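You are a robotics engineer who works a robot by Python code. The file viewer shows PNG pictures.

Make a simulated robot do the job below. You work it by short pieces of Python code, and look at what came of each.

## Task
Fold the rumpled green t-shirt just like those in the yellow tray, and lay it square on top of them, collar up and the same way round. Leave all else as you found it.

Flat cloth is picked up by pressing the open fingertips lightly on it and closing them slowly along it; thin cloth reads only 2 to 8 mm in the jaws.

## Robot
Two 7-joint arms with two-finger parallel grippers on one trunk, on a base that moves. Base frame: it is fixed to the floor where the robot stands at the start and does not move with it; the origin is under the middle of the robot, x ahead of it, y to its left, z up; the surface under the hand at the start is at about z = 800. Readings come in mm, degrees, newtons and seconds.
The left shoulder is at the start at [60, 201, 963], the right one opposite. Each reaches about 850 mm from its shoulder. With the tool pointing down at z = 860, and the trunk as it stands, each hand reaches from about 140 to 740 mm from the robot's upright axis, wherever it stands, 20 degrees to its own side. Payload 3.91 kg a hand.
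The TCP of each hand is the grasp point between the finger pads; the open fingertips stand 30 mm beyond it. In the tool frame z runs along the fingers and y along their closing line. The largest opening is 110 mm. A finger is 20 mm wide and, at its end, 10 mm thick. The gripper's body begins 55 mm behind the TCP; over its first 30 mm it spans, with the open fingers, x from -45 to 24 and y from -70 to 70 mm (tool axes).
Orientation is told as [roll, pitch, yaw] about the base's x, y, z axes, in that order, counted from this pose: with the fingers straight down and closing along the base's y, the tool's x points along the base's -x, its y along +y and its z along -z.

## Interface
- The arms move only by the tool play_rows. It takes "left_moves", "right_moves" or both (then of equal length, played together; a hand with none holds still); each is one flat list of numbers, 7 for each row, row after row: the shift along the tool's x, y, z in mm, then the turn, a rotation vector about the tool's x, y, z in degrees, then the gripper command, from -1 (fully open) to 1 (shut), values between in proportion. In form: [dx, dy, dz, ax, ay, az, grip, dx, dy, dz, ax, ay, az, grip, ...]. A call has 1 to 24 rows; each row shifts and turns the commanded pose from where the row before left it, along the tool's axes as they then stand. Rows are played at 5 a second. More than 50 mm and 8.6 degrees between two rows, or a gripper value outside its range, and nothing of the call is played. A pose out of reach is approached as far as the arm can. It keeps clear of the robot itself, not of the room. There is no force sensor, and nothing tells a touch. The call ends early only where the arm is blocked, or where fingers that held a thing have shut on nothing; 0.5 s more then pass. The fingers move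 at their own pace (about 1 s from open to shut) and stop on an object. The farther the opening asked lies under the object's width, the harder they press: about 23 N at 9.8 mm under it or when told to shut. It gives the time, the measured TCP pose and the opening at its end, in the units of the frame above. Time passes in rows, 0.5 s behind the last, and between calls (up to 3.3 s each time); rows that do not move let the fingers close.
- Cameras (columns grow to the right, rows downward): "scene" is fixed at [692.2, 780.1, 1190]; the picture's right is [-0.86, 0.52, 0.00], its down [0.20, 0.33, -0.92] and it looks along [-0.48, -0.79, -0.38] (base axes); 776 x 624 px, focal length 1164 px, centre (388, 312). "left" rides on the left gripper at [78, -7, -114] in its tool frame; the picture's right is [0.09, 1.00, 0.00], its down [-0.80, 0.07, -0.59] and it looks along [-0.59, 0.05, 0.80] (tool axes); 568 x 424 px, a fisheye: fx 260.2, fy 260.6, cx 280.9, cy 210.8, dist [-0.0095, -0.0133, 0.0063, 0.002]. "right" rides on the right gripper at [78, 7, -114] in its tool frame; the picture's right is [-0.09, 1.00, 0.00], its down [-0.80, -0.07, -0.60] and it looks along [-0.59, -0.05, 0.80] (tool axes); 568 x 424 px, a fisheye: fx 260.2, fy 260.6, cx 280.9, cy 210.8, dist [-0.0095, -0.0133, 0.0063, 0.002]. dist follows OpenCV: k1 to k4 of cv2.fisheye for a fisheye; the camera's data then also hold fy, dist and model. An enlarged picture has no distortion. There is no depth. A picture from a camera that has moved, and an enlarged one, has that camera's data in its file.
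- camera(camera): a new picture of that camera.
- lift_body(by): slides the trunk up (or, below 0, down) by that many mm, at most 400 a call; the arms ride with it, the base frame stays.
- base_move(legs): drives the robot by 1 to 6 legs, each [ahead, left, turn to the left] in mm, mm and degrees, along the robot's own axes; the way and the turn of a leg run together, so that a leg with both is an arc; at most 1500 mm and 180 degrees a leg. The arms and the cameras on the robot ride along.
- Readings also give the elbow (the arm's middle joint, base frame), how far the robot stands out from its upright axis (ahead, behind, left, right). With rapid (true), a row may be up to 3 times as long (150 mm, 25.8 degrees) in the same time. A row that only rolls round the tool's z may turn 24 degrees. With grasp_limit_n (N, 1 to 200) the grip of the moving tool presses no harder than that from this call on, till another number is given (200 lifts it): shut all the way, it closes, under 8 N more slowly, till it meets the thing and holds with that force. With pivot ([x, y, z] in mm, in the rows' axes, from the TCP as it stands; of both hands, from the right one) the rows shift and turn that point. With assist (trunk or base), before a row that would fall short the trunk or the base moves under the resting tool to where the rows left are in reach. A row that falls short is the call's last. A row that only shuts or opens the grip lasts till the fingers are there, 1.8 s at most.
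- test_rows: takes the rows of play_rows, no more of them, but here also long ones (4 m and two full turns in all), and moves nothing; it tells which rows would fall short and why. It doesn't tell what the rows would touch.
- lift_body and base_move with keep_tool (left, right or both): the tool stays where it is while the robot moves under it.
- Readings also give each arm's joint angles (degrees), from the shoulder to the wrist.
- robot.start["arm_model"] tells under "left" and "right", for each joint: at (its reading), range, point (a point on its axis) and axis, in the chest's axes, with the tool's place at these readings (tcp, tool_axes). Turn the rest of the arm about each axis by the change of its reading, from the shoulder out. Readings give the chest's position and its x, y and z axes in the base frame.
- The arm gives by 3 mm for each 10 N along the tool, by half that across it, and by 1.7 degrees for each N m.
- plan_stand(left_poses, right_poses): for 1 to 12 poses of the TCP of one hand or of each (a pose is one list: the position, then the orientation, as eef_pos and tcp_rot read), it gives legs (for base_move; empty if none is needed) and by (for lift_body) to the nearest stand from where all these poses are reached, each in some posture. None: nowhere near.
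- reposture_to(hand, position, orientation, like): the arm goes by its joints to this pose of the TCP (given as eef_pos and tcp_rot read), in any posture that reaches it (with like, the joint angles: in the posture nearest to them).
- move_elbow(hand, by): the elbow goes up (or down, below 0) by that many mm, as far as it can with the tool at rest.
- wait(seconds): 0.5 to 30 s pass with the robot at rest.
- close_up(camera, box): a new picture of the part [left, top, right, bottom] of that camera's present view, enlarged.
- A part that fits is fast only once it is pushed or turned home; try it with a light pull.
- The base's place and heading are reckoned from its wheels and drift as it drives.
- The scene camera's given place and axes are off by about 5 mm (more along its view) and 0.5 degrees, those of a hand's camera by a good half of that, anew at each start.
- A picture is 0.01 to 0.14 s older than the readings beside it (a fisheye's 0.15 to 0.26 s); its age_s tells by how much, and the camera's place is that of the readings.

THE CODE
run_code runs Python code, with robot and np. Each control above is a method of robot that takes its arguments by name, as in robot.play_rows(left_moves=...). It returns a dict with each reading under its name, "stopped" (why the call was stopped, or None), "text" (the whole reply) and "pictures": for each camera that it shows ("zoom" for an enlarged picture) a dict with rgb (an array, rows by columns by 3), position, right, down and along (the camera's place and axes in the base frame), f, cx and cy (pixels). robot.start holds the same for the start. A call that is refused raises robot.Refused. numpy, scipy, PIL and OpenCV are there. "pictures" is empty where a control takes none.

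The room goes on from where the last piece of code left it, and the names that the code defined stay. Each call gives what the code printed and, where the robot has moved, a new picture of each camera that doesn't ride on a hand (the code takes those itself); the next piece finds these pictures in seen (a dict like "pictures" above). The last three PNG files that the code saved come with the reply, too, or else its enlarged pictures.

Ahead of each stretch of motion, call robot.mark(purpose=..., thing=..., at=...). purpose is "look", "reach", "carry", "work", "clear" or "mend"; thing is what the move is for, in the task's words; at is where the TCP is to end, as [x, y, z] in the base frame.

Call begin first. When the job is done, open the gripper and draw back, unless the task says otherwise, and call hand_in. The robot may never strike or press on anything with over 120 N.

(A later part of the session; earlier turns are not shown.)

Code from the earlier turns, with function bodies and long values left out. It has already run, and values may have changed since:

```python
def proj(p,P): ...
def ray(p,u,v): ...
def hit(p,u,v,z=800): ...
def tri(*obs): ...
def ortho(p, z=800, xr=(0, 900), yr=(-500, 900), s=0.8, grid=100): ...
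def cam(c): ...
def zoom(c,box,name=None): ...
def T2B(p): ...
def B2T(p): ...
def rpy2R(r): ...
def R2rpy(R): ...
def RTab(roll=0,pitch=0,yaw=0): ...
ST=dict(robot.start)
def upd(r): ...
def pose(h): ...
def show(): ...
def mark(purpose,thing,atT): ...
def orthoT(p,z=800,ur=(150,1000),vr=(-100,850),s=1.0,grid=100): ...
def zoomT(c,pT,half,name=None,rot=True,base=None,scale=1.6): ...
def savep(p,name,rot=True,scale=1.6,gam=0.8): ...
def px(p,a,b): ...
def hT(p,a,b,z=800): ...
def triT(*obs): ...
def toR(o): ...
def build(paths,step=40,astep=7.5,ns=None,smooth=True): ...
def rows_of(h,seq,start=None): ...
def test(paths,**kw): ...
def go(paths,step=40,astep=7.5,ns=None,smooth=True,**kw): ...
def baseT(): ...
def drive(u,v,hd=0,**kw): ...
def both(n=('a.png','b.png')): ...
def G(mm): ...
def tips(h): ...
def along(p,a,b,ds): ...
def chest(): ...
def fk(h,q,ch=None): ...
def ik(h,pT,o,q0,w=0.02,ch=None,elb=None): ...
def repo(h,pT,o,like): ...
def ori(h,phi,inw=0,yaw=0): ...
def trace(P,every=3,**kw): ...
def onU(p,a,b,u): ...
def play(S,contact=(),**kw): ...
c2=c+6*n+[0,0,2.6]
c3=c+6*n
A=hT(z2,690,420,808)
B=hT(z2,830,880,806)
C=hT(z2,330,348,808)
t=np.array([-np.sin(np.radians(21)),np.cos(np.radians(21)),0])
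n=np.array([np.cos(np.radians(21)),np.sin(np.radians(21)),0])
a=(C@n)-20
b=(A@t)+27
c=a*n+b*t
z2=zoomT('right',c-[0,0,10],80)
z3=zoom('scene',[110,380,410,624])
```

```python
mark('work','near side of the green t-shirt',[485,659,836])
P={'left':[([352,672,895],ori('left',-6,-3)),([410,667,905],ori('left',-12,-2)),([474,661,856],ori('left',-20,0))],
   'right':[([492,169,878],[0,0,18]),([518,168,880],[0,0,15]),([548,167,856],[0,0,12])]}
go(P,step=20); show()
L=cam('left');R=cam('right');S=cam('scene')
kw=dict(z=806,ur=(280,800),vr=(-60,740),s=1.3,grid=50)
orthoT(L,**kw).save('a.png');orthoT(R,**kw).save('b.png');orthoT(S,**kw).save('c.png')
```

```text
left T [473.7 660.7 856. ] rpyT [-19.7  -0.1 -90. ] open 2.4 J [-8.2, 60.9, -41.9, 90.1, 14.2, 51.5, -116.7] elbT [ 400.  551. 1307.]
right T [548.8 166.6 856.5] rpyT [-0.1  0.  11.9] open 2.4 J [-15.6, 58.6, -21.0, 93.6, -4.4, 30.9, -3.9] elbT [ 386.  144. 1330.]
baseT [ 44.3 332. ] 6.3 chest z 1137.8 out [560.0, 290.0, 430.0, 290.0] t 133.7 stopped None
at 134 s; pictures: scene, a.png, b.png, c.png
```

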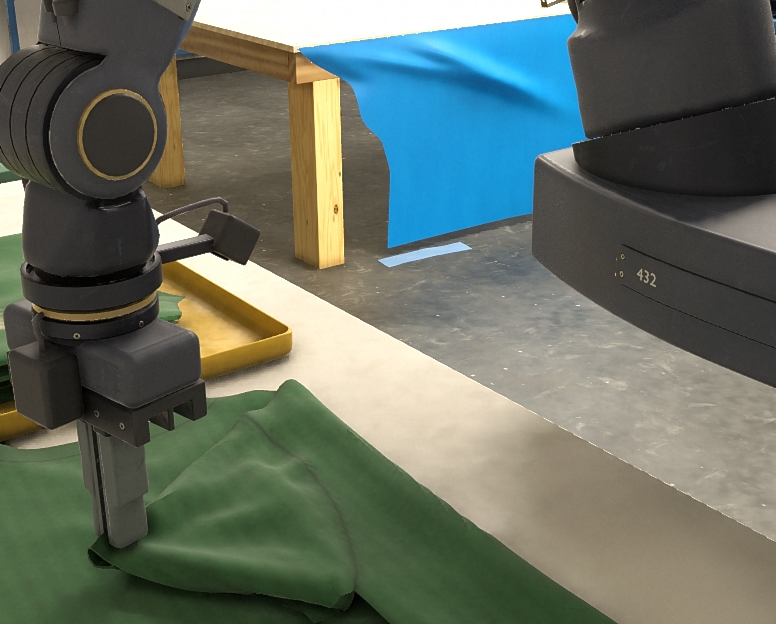

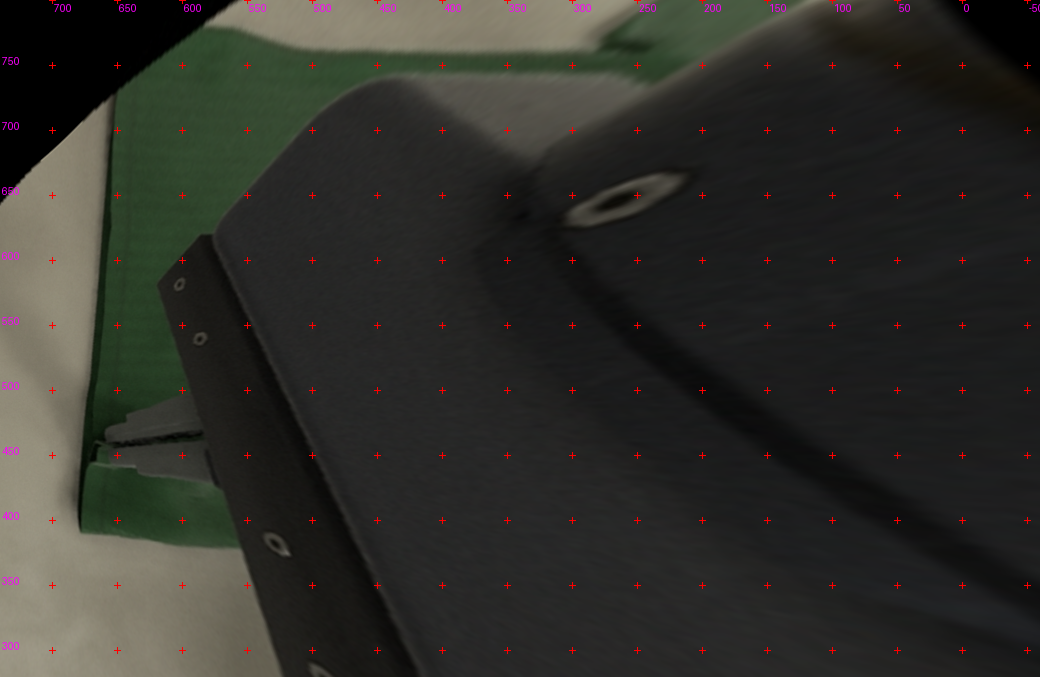

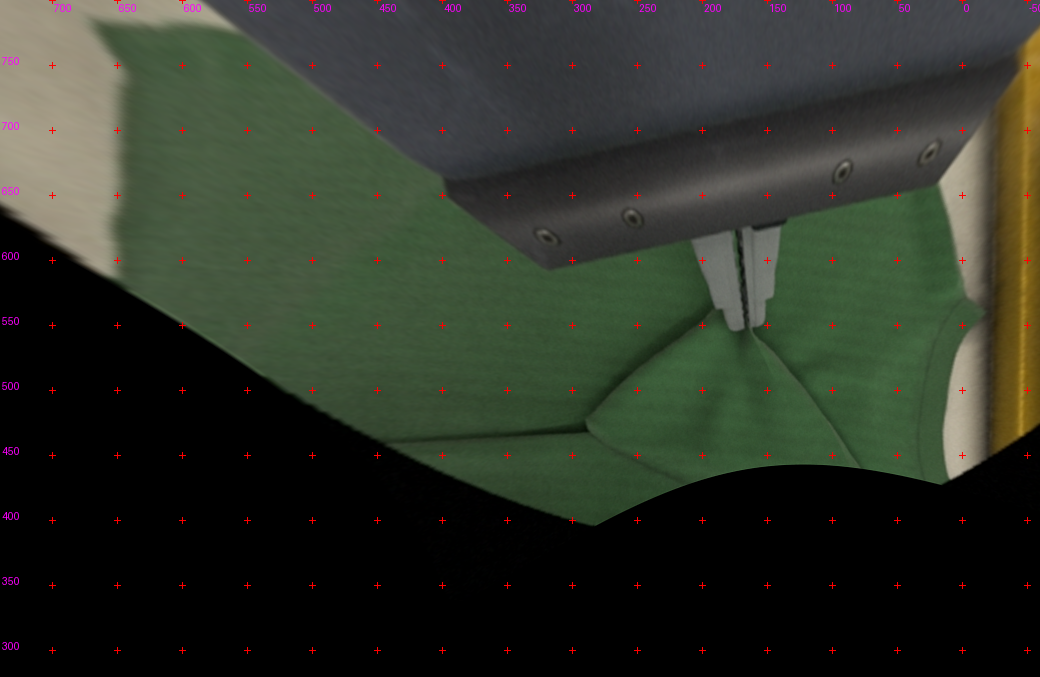

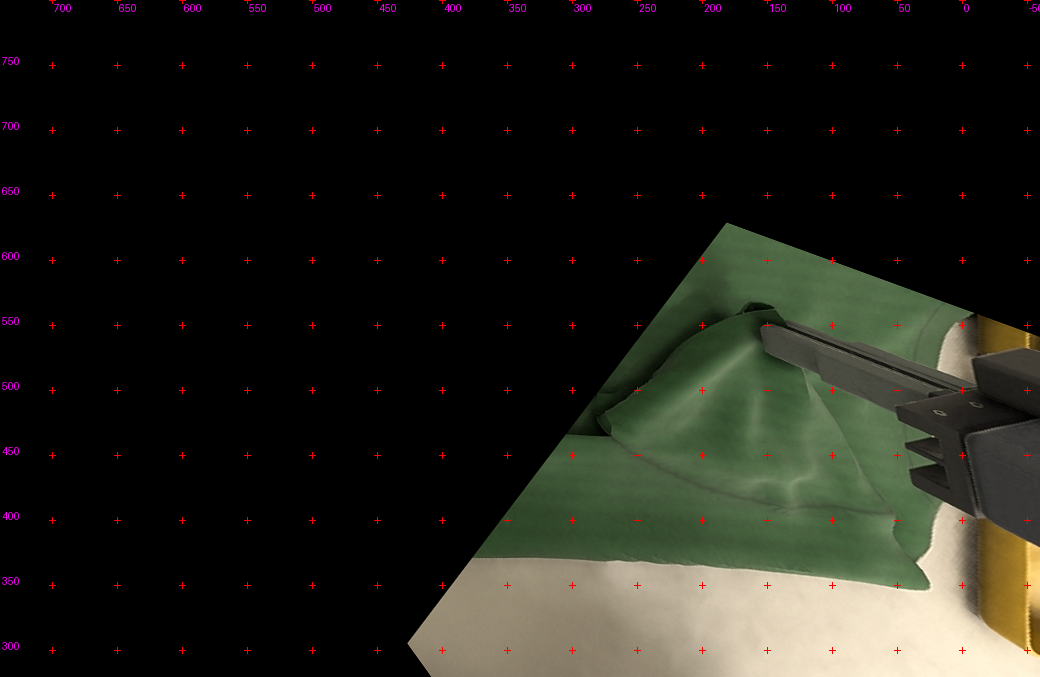

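```python
go({'left':[([490,660,846],ori('left',-16,0)),([496,659,837],ori('left',-12,0))],'right':[([555,168,846],[0,0,10]),([555,168,837],[0,0,10])]},step=12)
mark('clear','near side of the green t-shirt',[620,640,1050])
go({'left':[([497,659,839],None,G(24))],'right':[([555,168,838],None,G(26))]},ns=[2])
go({'left':[([505,659,880],None,G(30)),([600,620,1070],ori('left',0,0),G(60))],
    'right':[([560,168,880],None,G(30)),([600,170,1070],[0,-8,0],G(60))]},step=[22,42]); show()
L=cam('left');R=cam('right');S=cam('scene')
kw=dict(z=805,ur=(300,920),vr=(-60,720),s=1.4,grid=50)
orthoT(L,**kw).save('a.png');orthoT(R,**kw).save('b.png')
```

```text
left T [ 600.5  618.9 1069.7] rpyT [ -0.2  -0.1 -89.9] open 60.4 J [-23.0, 44.3, -47.1, 74.7, 12.3, 67.3, -107.6] elbT [ 324.  531. 1397.]
right T [ 600.   170.2 1069.6] rpyT [-0.  -7.8 -0.1] open 60.2 J [-28.8, 39.1, -29.0, 84.4, -3.6, 54.2, 7.3] elbT [ 295.  139. 1420.]
baseT [ 44.3 332. ] 6.3 chest z 1138.1 out [610.0, 290.0, 390.0, 300.0] t 138.7 stopped None
at 139 s; pictures: scene, a.png, b.png
```

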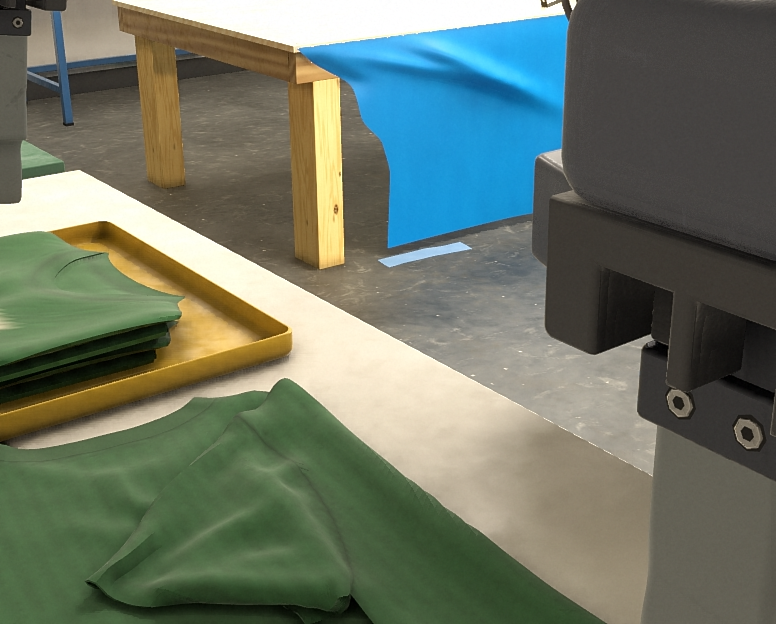

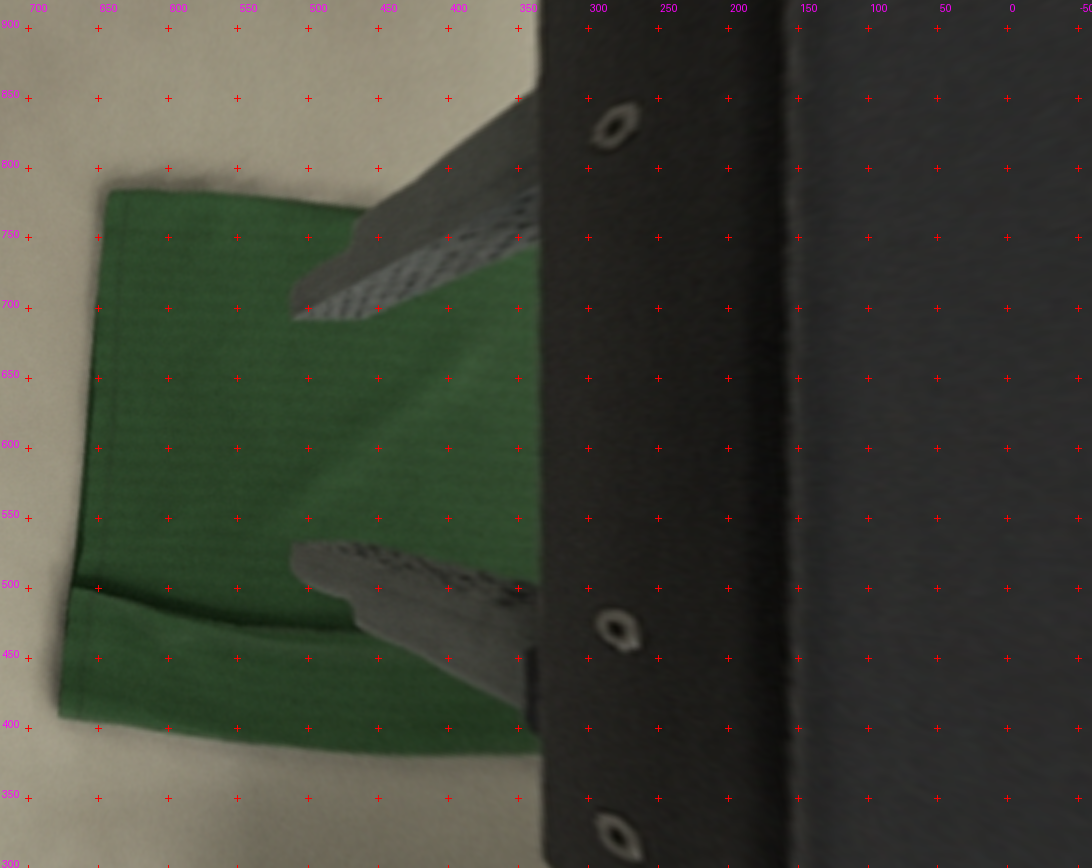

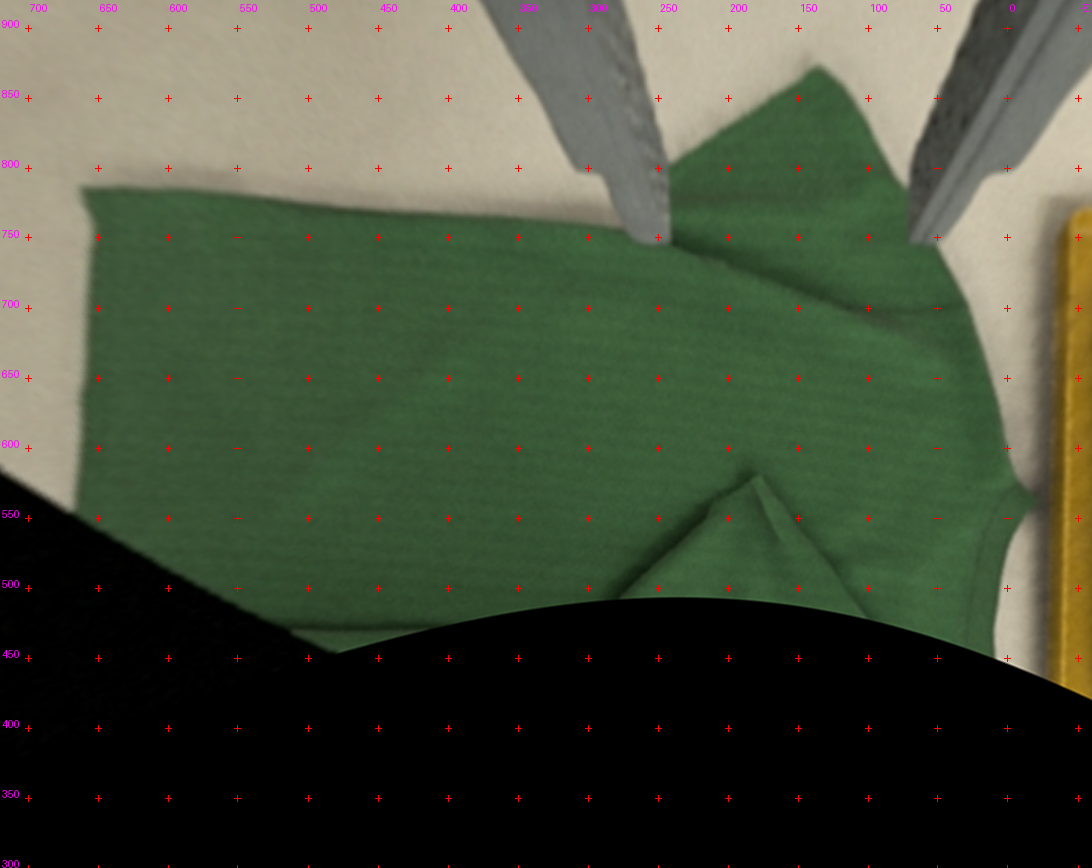

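```python
mark('reach','far side of the green t-shirt',[862,150,831])
drive(172,333); show()
for o in (ori('right',0,0,31),ori('right',0,0,20)):
    print(ik('right',[858,148,831],o,[-10,70,-10,30,-20,80,-70]),ik('right',[850,148,880],o,[-10,70,-10,30,-20,80,-70]))
P={'left':[([775,628,890],ori('left',0,0,-5),G(28))],'right':[([850,148,890],ori('right',5,0,31),G(28))]}
r=test(P)
if 'every row' in r['text']:
    go(P,step=35); show()
    z1=zoomT('left',[775,630,803],80); savep(z1,'a.png',True,1.5,0.6)
    z2=zoomT('right',[850,150,803],90); savep(z2,'b.png',True,1.5,0.6)
```

```text
left T [ 729.5  616.  1069.1] rpyT [ -0.2  -0.1 -90.2] open 60.4 J [-22.9, 44.2, -47.1, 74.7, 12.3, 67.2, -107.7] elbT [ 453.  530. 1397.]
right T [ 726.2  166.5 1069.3] rpyT [ 0.  -7.8 -0.4] open 60.2 J [-28.8, 39.1, -29.0, 84.4, -3.6, 54.3, 7.3] elbT [ 421.  137. 1420.]
baseT [174.1 332.4] 5.6 chest z 1138.1 out [610.0, 290.0, 390.0, 300.0] t 140.3 stopped None
(array([   1.3,   85.7,   -0.9,   28.2,  -20.9,   66.9, -114.1]), 0.0, array([ 573.,  114., 1158.])) (array([-0.000e+00,  7.740e+01,  1.000e-01,  3.700e+01, -2.200e+01,
        6.710e+01, -1.122e+02]), 0.0, array([ 566.,  104., 1207.]))
(array([   1. ,   85.7,   -2.1,   28.2,  -19.6,   66.8, -103.4]), 0.0, array([ 573.,  115., 1159.])) (array([  -0.5,   77.4,   -1.4,   37. ,  -20.4,   66.9, -101.7]), 0.0, array([ 566.,  107., 1208.]))
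17 rows; every row is in reach
left T [774.1 627.6 891.2] rpyT [ -0.2   0.  -95.1] open 29.4 J [-7.4, 64.6, -37.2, 65.7, 16.8, 52.6, -114.5] elbT [ 538.  546. 1288.]
right T [849.  148.2 890.3] rpyT [-5.200e+00  1.000e-01  1.212e+02] open 27.2 J [1.9, 71.9, 3.7, 46.4, -24.6, 58.9, -110.7] elbT [ 555.   83. 1233.]
baseT [173.9 332.4] 5.6 chest z 1138.1 out [730.0, 290.0, 400.0, 320.0] t 144.4 stopped None
at 144 s; pictures: scene, a.png, b.png
```

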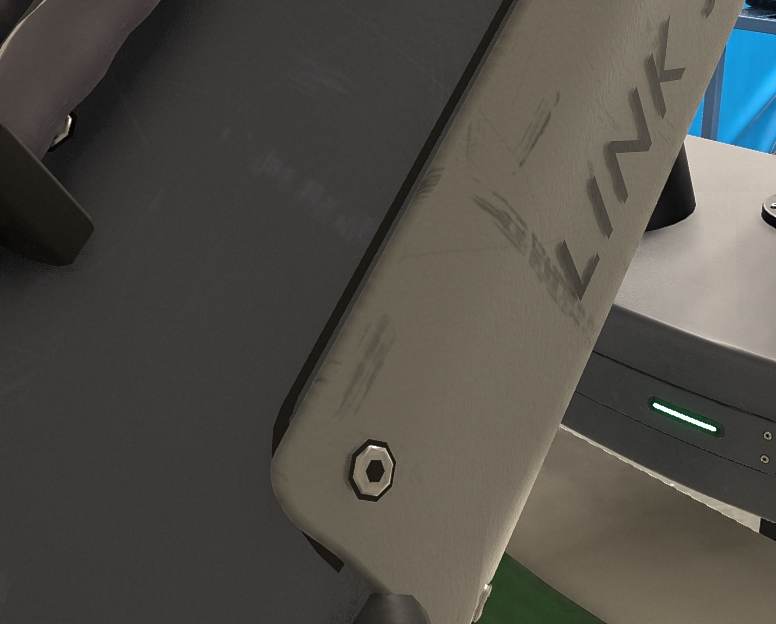

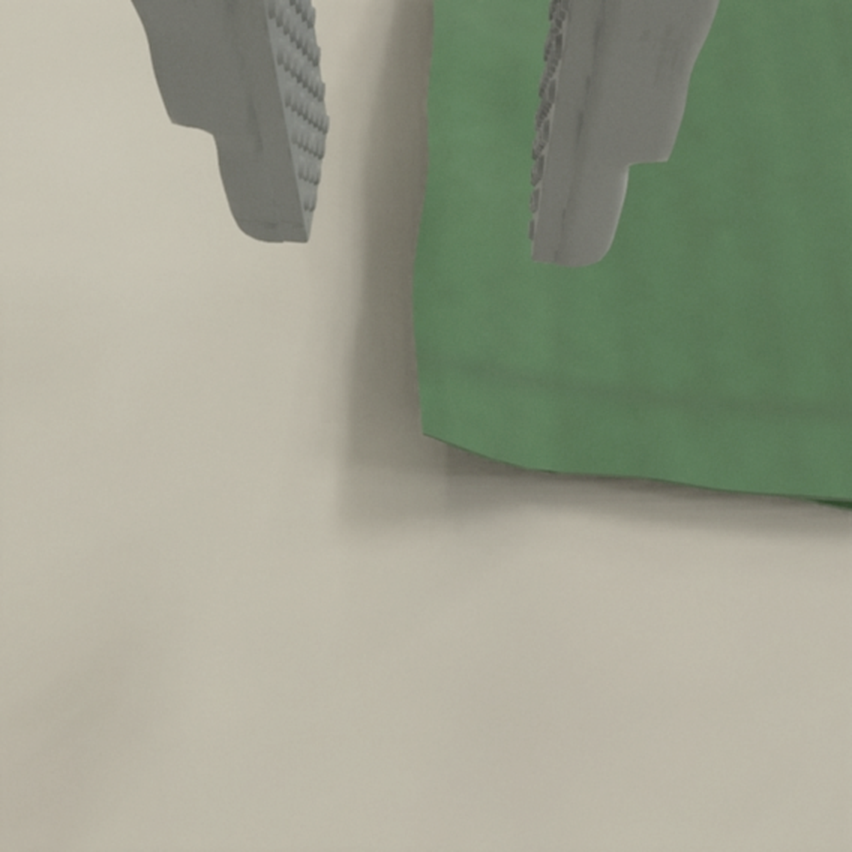

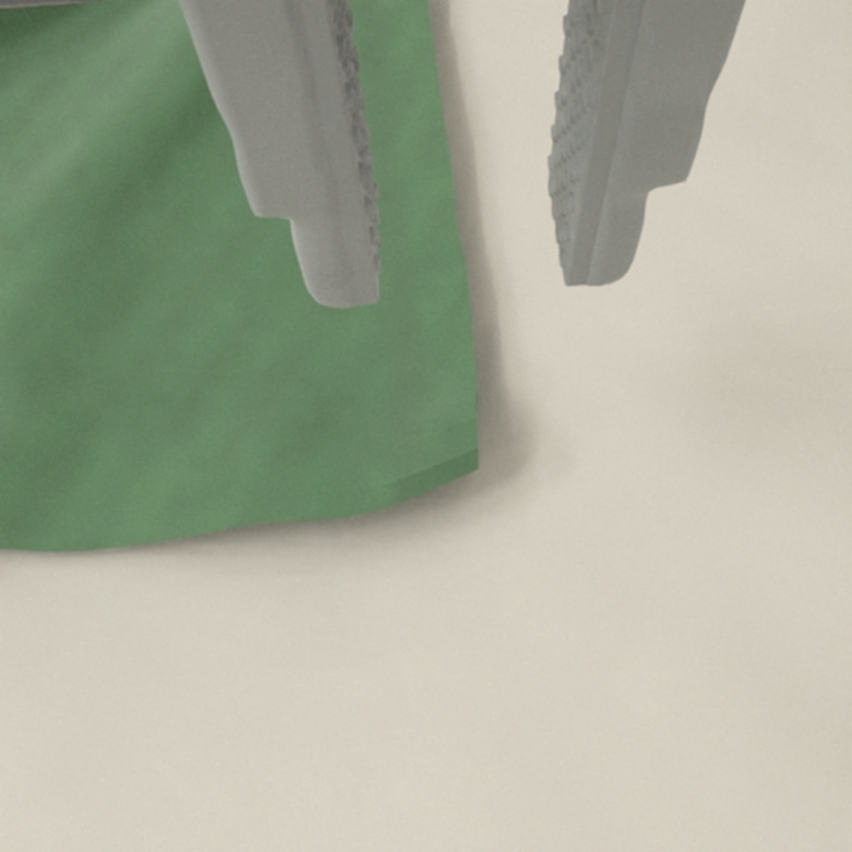

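```python
for z in(803,812): print(z,[hT(z1,a,b,z)[:2] for a,b in[(424,433),(414,300),(432,10),(650,478)]],[hT(z2,a,b,z)[:2] for a,b in[(478,467),(470,300),(432,10),(200,533)]])
e1=hT(z1,418,375,810); k1=hT(z1,424,433,810)
k2=hT(z2,478,467,806); e2=hT(z2,470,300,804); t2=(e2-k2)[:2]; t2/=np.linalg.norm(t2); n2=np.array([t2[1],-t2[0]]); az=np.degrees(np.arctan2(n2[1],n2[0])); print(az)
cl=np.array([k1[0]-8,k1[1]-13,829.5]); cr=np.r_[k2[:2]+16*t2-9*n2,829.5]; print(cl,cr)
go({'left':[(cl+[0,0,16],ori('left',0,0,-4),G(28)),(cl,None,None)],'right':[(cr+[0,0,16],ori('right',0,0,az),G(28)),(cr,None,None)]},step=[24,8]); show()
z1=zoomT('left',cl-[0,0,28],80); savep(z1,'a.png',True,1.3,0.6)
z2=zoomT('right',cr-[0,0,28],80); savep(z2,'b.png',True,1.3,0.6)
```

```text
803 [array([775. , 640.7]), array([776.9, 616.3]), array([773.4, 548.6]), array([737. , 648.3])] [array([866.3, 135.8]), array([849.6, 166.6]), array([804.8, 235.8]), array([826.4, 101.7])]
812 [array([775. , 643.6]), array([776.8, 620.3]), array([773.4, 555.6]), array([738.7, 650.9])] [array([866.7, 133. ]), array([850.7, 162.3]), array([807.9, 228.4]), array([828.6, 100.4])]
28.158201967589267
[767.  630.  829.5] [850.91464499 144.75919774 829.5       ]
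left T [767.4 630.3 832.5] rpyT [  0.3   0.2 -94.2] open 29.6 J [-4.5, 70.5, -36.2, 65.5, 19.4, 46.1, -115.5] elbT [ 552.  547. 1253.]
right T [851.5 144.2 832.3] rpyT [  0.2   0.  118.2] open 27.4 J [2.4, 83.6, 2.1, 32.5, -24.6, 65.3, -109.8] elbT [ 569.  103. 1170.]
baseT [173.9 332.4] 5.6 chest z 1138.7 out [740.0, 290.0, 400.0, 290.0] t 145.5 stopped None
at 146 s; pictures: scene, a.png, b.png
```

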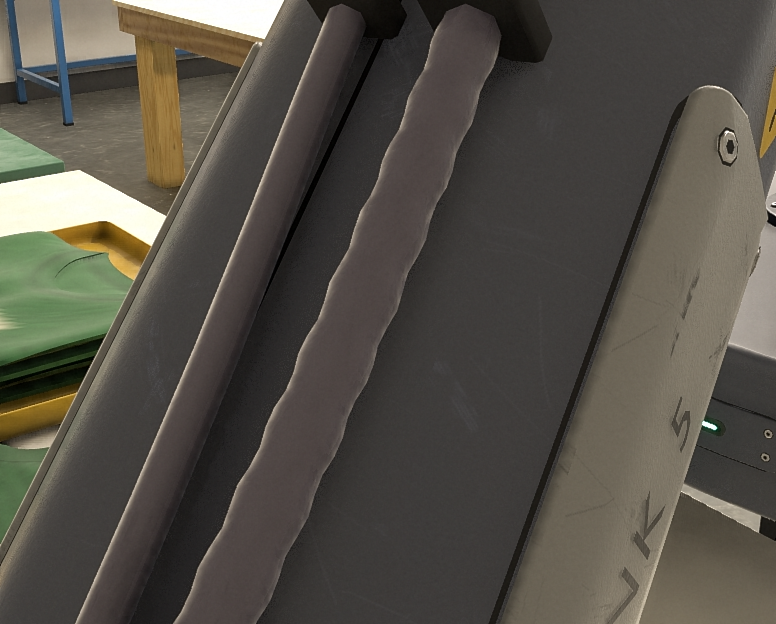

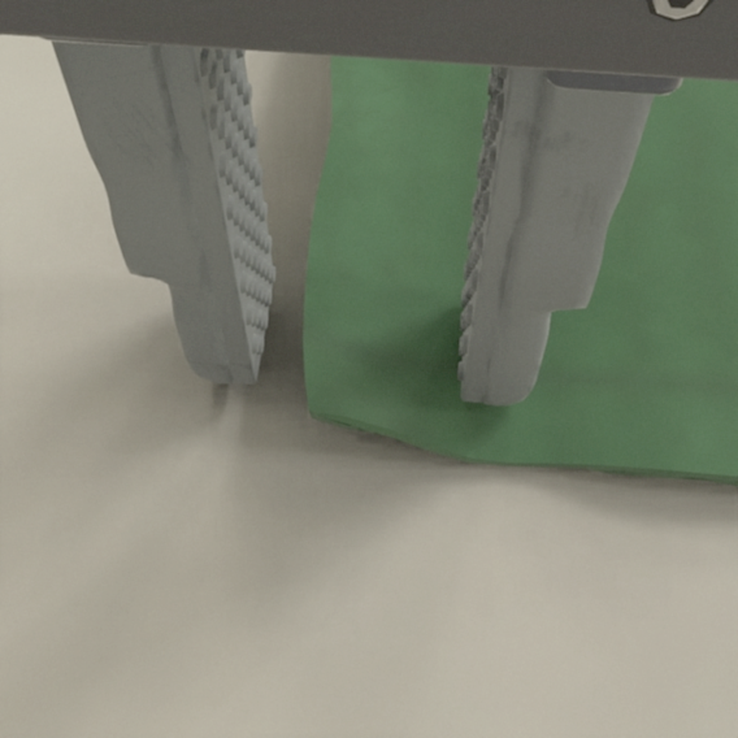

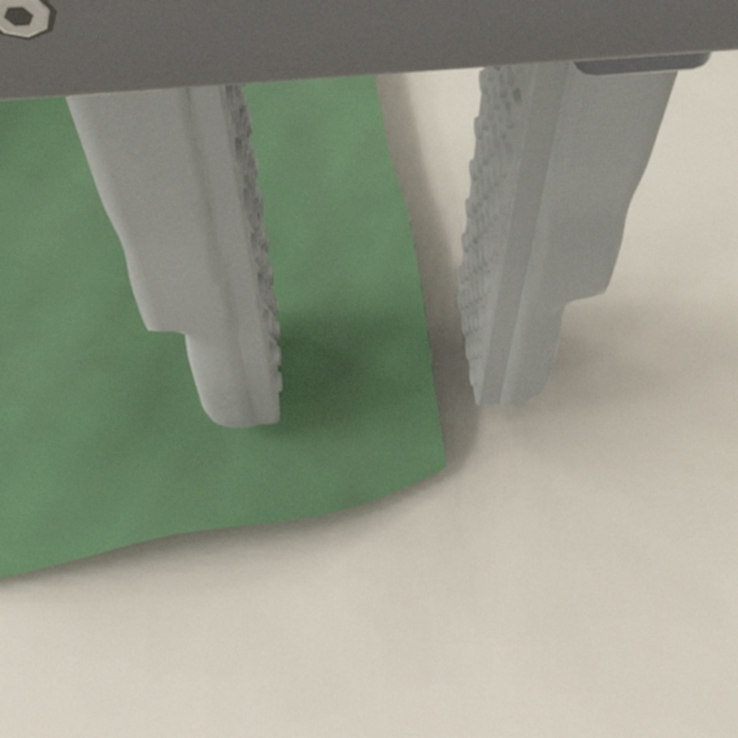

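```python
bh=('left','right')
go({'left':[(cl+[0,0,1.3],None,1)],'right':[(cr+[0,0,1.3],None,1)]},ns=[2],contact=bh); upd(robot.wait(seconds=0.5)); show()
z1=zoomT('left',cl-[0,0,25],70); savep(z1,'a.png',True,1.3,0.6)
z2=zoomT('right',cr-[0,0,25],70); savep(z2,'b.png',True,1.3,0.6)
```

```text
left T [768.  630.4 832.5] rpyT [  0.2   0.2 -94.2] open 2.6 J [-4.6, 70.6, -36.2, 65.3, 19.3, 46.3, -115.3] elbT [ 552.  547. 1253.]
right T [851.9 143.7 832.6] rpyT [3.000e-01 1.000e-01 1.182e+02] open 2.0 J [2.3, 83.6, 2.0, 32.4, -24.6, 65.5, -109.8] elbT [ 569.  104. 1170.]
baseT [173.9 332.4] 5.6 chest z 1138.4 out [740.0, 290.0, 400.0, 290.0] t 147.0 stopped None
at 147 s; pictures: scene, a.png, b.png
```

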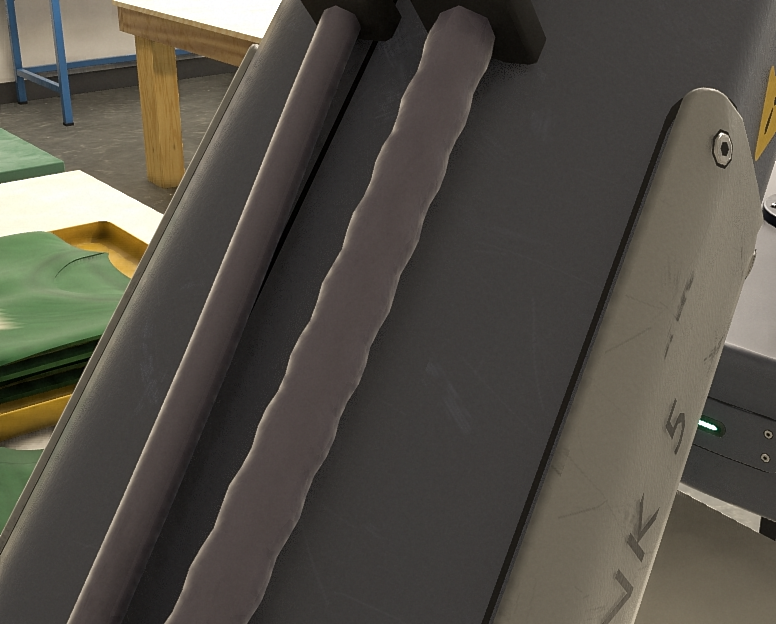

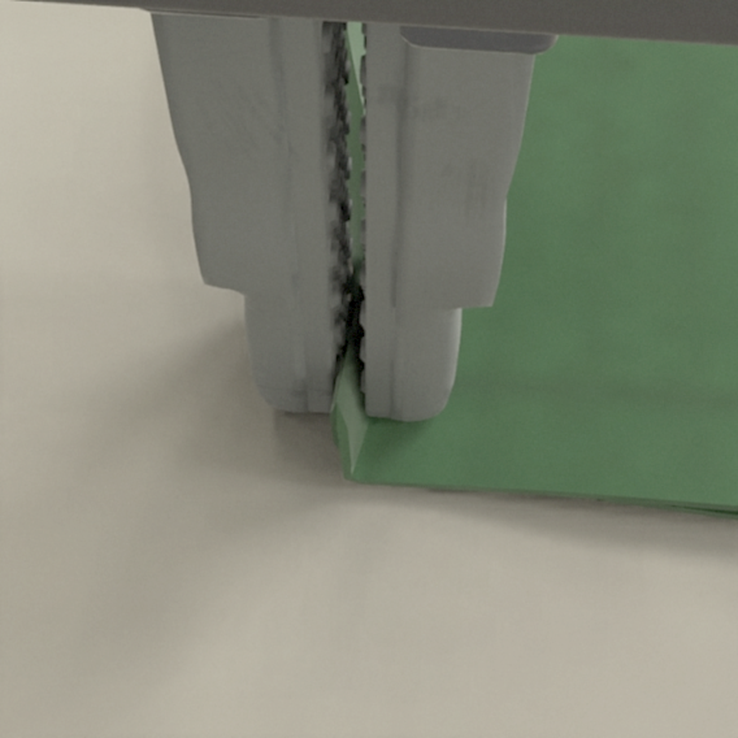

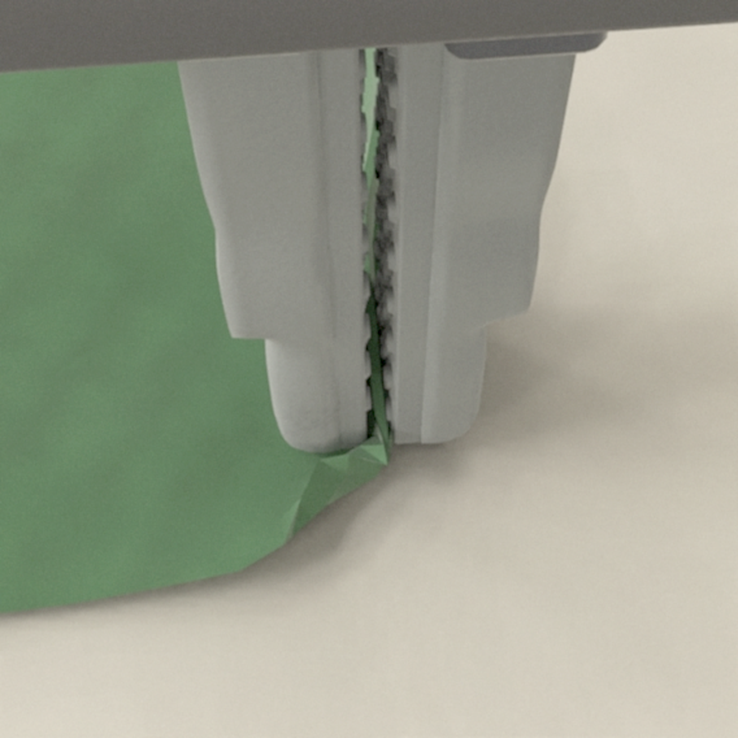

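```python
P={'left':[([738,632,880],ori('left',2,0,-4)),([686,637,908],ori('left',5,0,-4)),([640,641,886],ori('left',8,0,-4)),([612,644,852],ori('left',10,0,-4))],
   'right':[([770,150,935],ori('right',5,0,15)),([640,162,1010],ori('right',0,0,-5)),([520,173,950],ori('right',-10,0,-22)),([450,180,866],ori('right',-18,0,-32))]}
trace(P,step=30); r=test(P,step=30)
if 'every row' in r['text']:
    mark('work','far side of the green t-shirt',[436,181,840])
    go(P,step=30,contact=bh); show()
    L=cam('left');R=cam('right');S=cam('scene')
    kw=dict(z=806,ur=(280,800),vr=(-60,740),s=1.3,grid=50)
    orthoT(L,**kw).save('a.png');orthoT(R,**kw).save('b.png');orthoT(S,**kw).save('c.png')
```

```text
left
   [751. 631. 863.] [  -7   65  -37   73   19   44 -117] 0.0 [ 540.  547. 1287.]
   [730. 633. 886.] [  -9   59  -37   80   19   41 -118] 0.0 [ 523.  549. 1317.]
   [704. 635. 904.] [ -11   54  -38   88   18   37 -120] 0.0 [ 504.  554. 1345.]
   [677. 638. 907.] [ -11   49  -37   96   18   32 -123] 0.0 [ 489.  562. 1362.]
   [648. 640. 892.] [  -8   47  -34  104   20   23 -126] 0.0 [ 482.  578. 1367.]
   [626. 643. 870.] [  -3   47  -30  109   20   15 -130] 0.0 [ 482.  600. 1361.]
   [612. 644. 852.] [   2   47  -25  111   21    9 -133] 0.0 [ 485.  619. 1351.]
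right
   [804. 147. 898.] [  0  65   0  61 -24  54 -96] 0.0 [ 541.   82. 1274.]
   [751. 152. 951.] [ -5  51  -3  79 -23  49 -85] 0.0 [ 498.   77. 1344.]
   [686. 158. 998.] [-10  40  -6  92 -21  50 -72] 0.0 [ 448.   77. 1396.]
   [ 616.  164. 1006.] [-15  32  -8 105 -20  49 -60] 0.0 [ 411.   75. 1422.]
   [542. 171. 966.] [-16  32 -11 118 -16  41 -51] 0.0 [ 409.   77. 1424.]
   [484. 177. 911.] [-12  39 -11 126 -12  29 -47] 0.0 [ 443.   79. 1401.]
   [450. 180. 866.] [ -6  47 -10 129 -10  20 -47] 0.0 [ 481.   76. 1364.]
20 rows; every row is in reach
left T [611.8 644.3 851.7] rpyT [ 10.    0.2 -94. ] open 2.6 J [1.8, 47.1, -25.4, 111.4, 19.8, 8.8, -131.9] elbT [ 482.  619. 1352.]
right T [449.5 181.4 867.3] rpyT [18.3  0.3 58. ] open 1.9 J [-6.3, 46.7, -9.2, 129.2, -10.2, 20.3, -46.3] elbT [ 479.   75. 1365.]
baseT [173.9 332.4] 5.6 chest z 1138.3 out [480.0, 290.0, 420.0, 310.0] t 151.5 stopped None
at 152 s; pictures: scene, a.png, b.png, c.png
```

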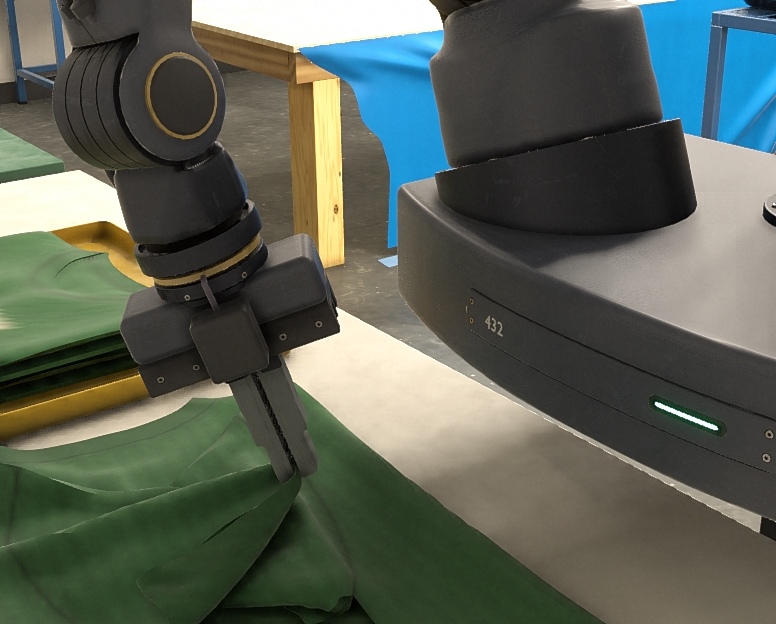

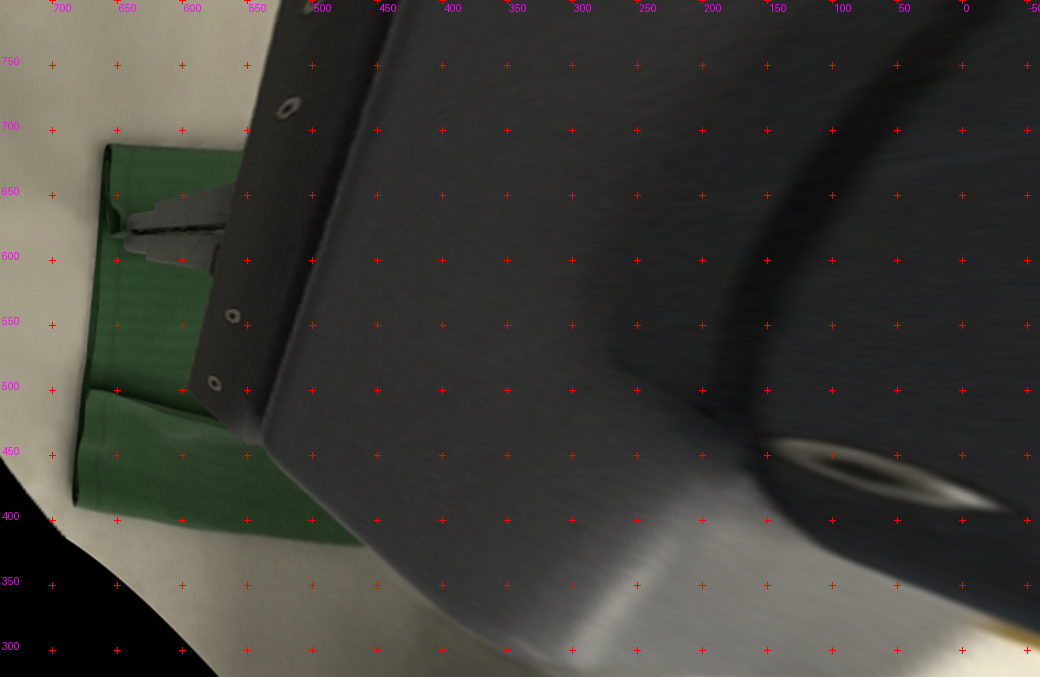

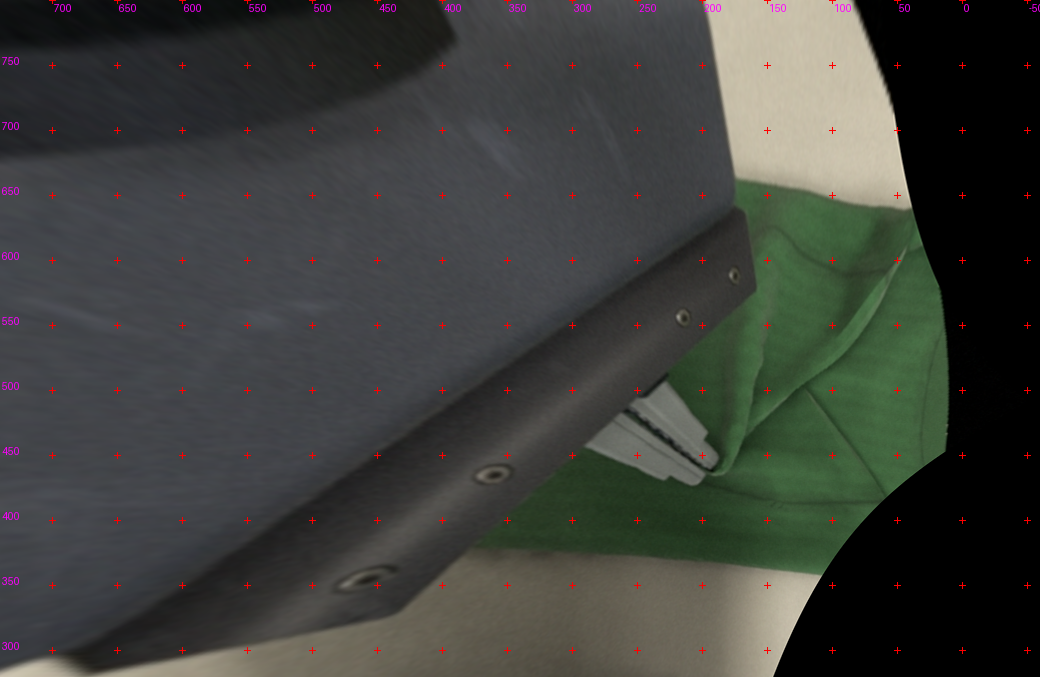

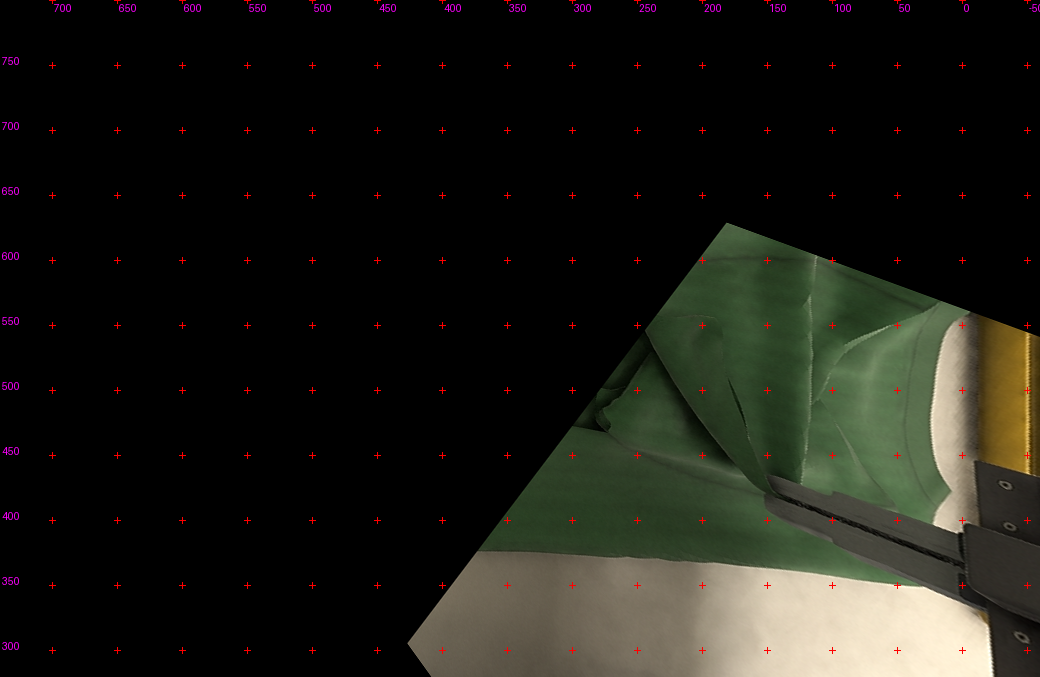

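```python
z3=zoom('scene',[0,380,380,624]); savep(z3,'c.png',False,1.4,0.55)
z2=zoom('right',[90,40,310,230]); savep(z2,'b.png',True,1.7,0.6)
```

```text
at 152 s; pictures: c.png, b.png
```

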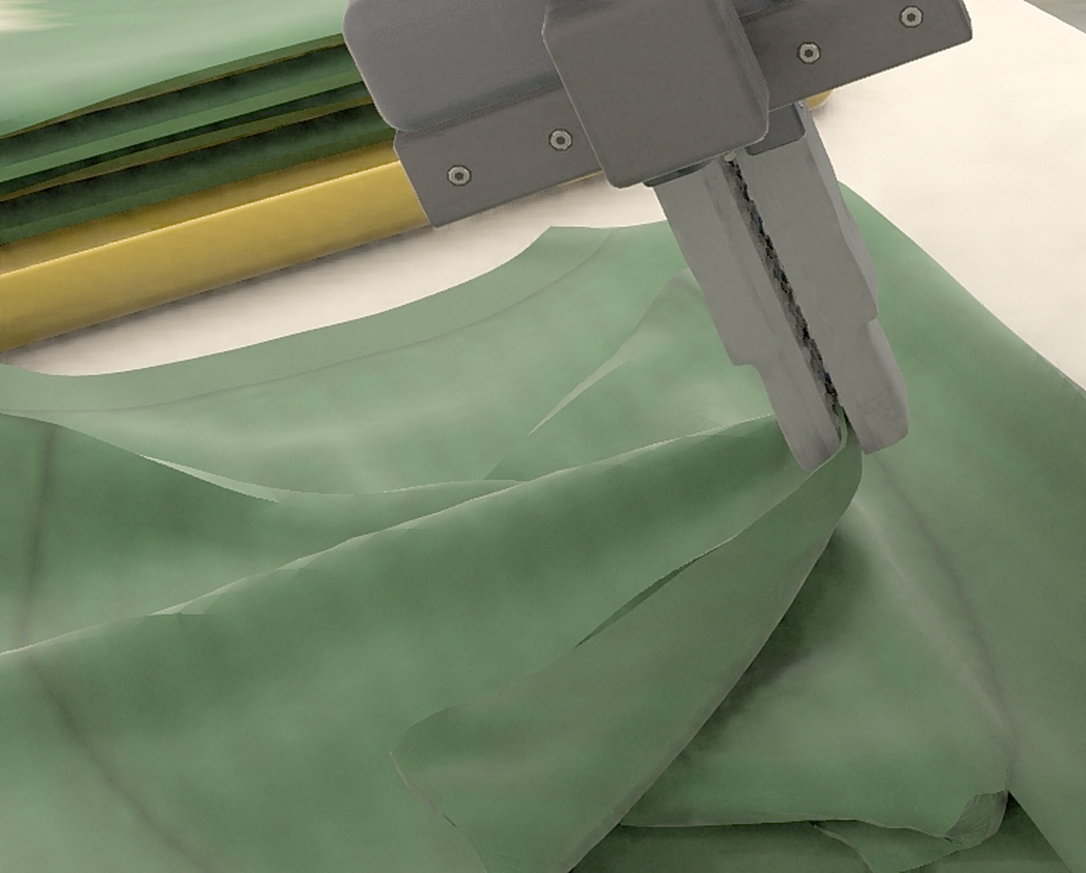

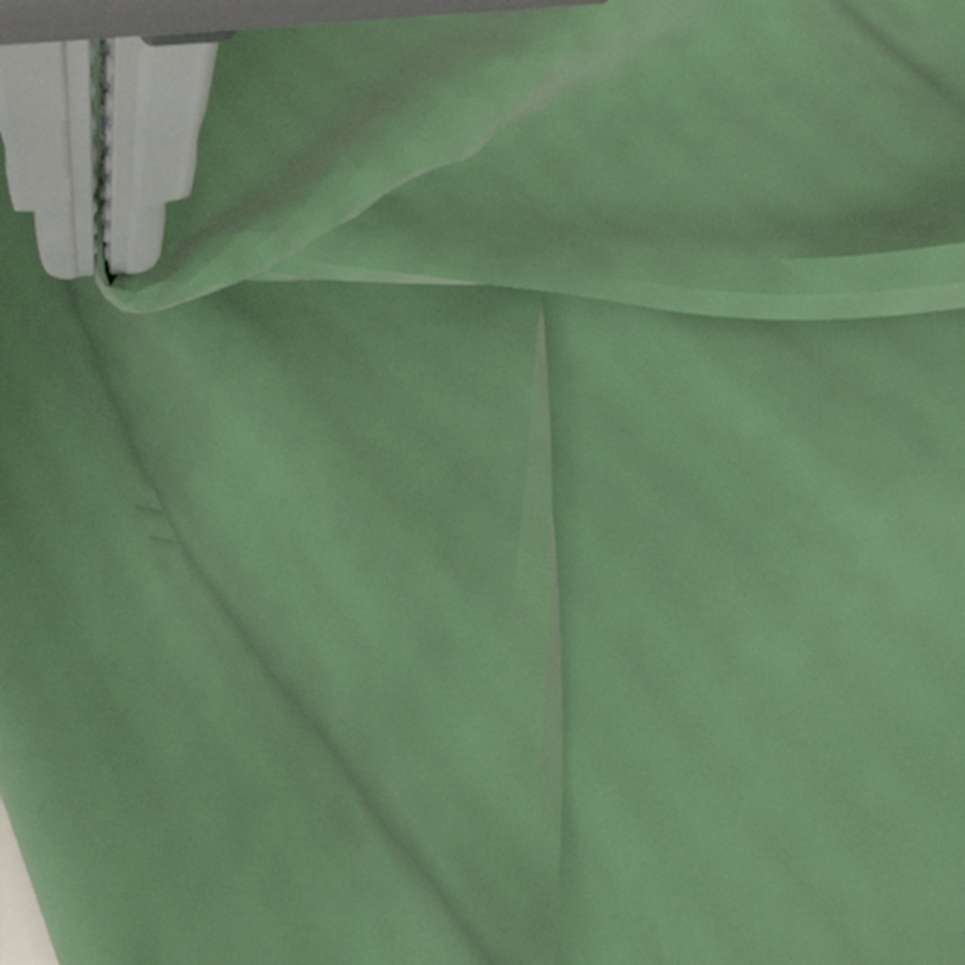

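```python
P={'left':[([606,645,844],ori('left',10,0,-4)),([601,646,837],ori('left',8,0,-4))],
   'right':[([432,180,856],ori('right',-22,0,-32)),([421,180,842],ori('right',-24,0,-32))]}
r=test(P,step=12)
if 'every row' in r['text']:
    go(P,step=12); show()
    L=cam('left');R=cam('right');S=cam('scene')
    kw=dict(z=808,ur=(280,800),vr=(-60,740),s=1.3,grid=50)
    orthoT(L,**kw).save('a.png');orthoT(R,**kw).save('b.png')
```

```text
4 rows; every row is in reach
left T [601.2 645.9 837.5] rpyT [  8.3   0.1 -94. ] open 2.6 J [3.3, 49.0, -24.8, 111.4, 19.3, 8.3, -132.0] elbT [ 490.  622. 1342.]
right T [422.1 180.  842.2] rpyT [23.8 -0.2 57.7] open 1.9 J [1.2, 52.1, -6.4, 129.6, -10.4, 17.9, -50.0] elbT [ 500.   53. 1332.]
baseT [173.9 332.4] 5.6 chest z 1138.3 out [480.0, 290.0, 420.0, 340.0] t 152.9 stopped None
at 153 s; pictures: scene, a.png, b.png
```

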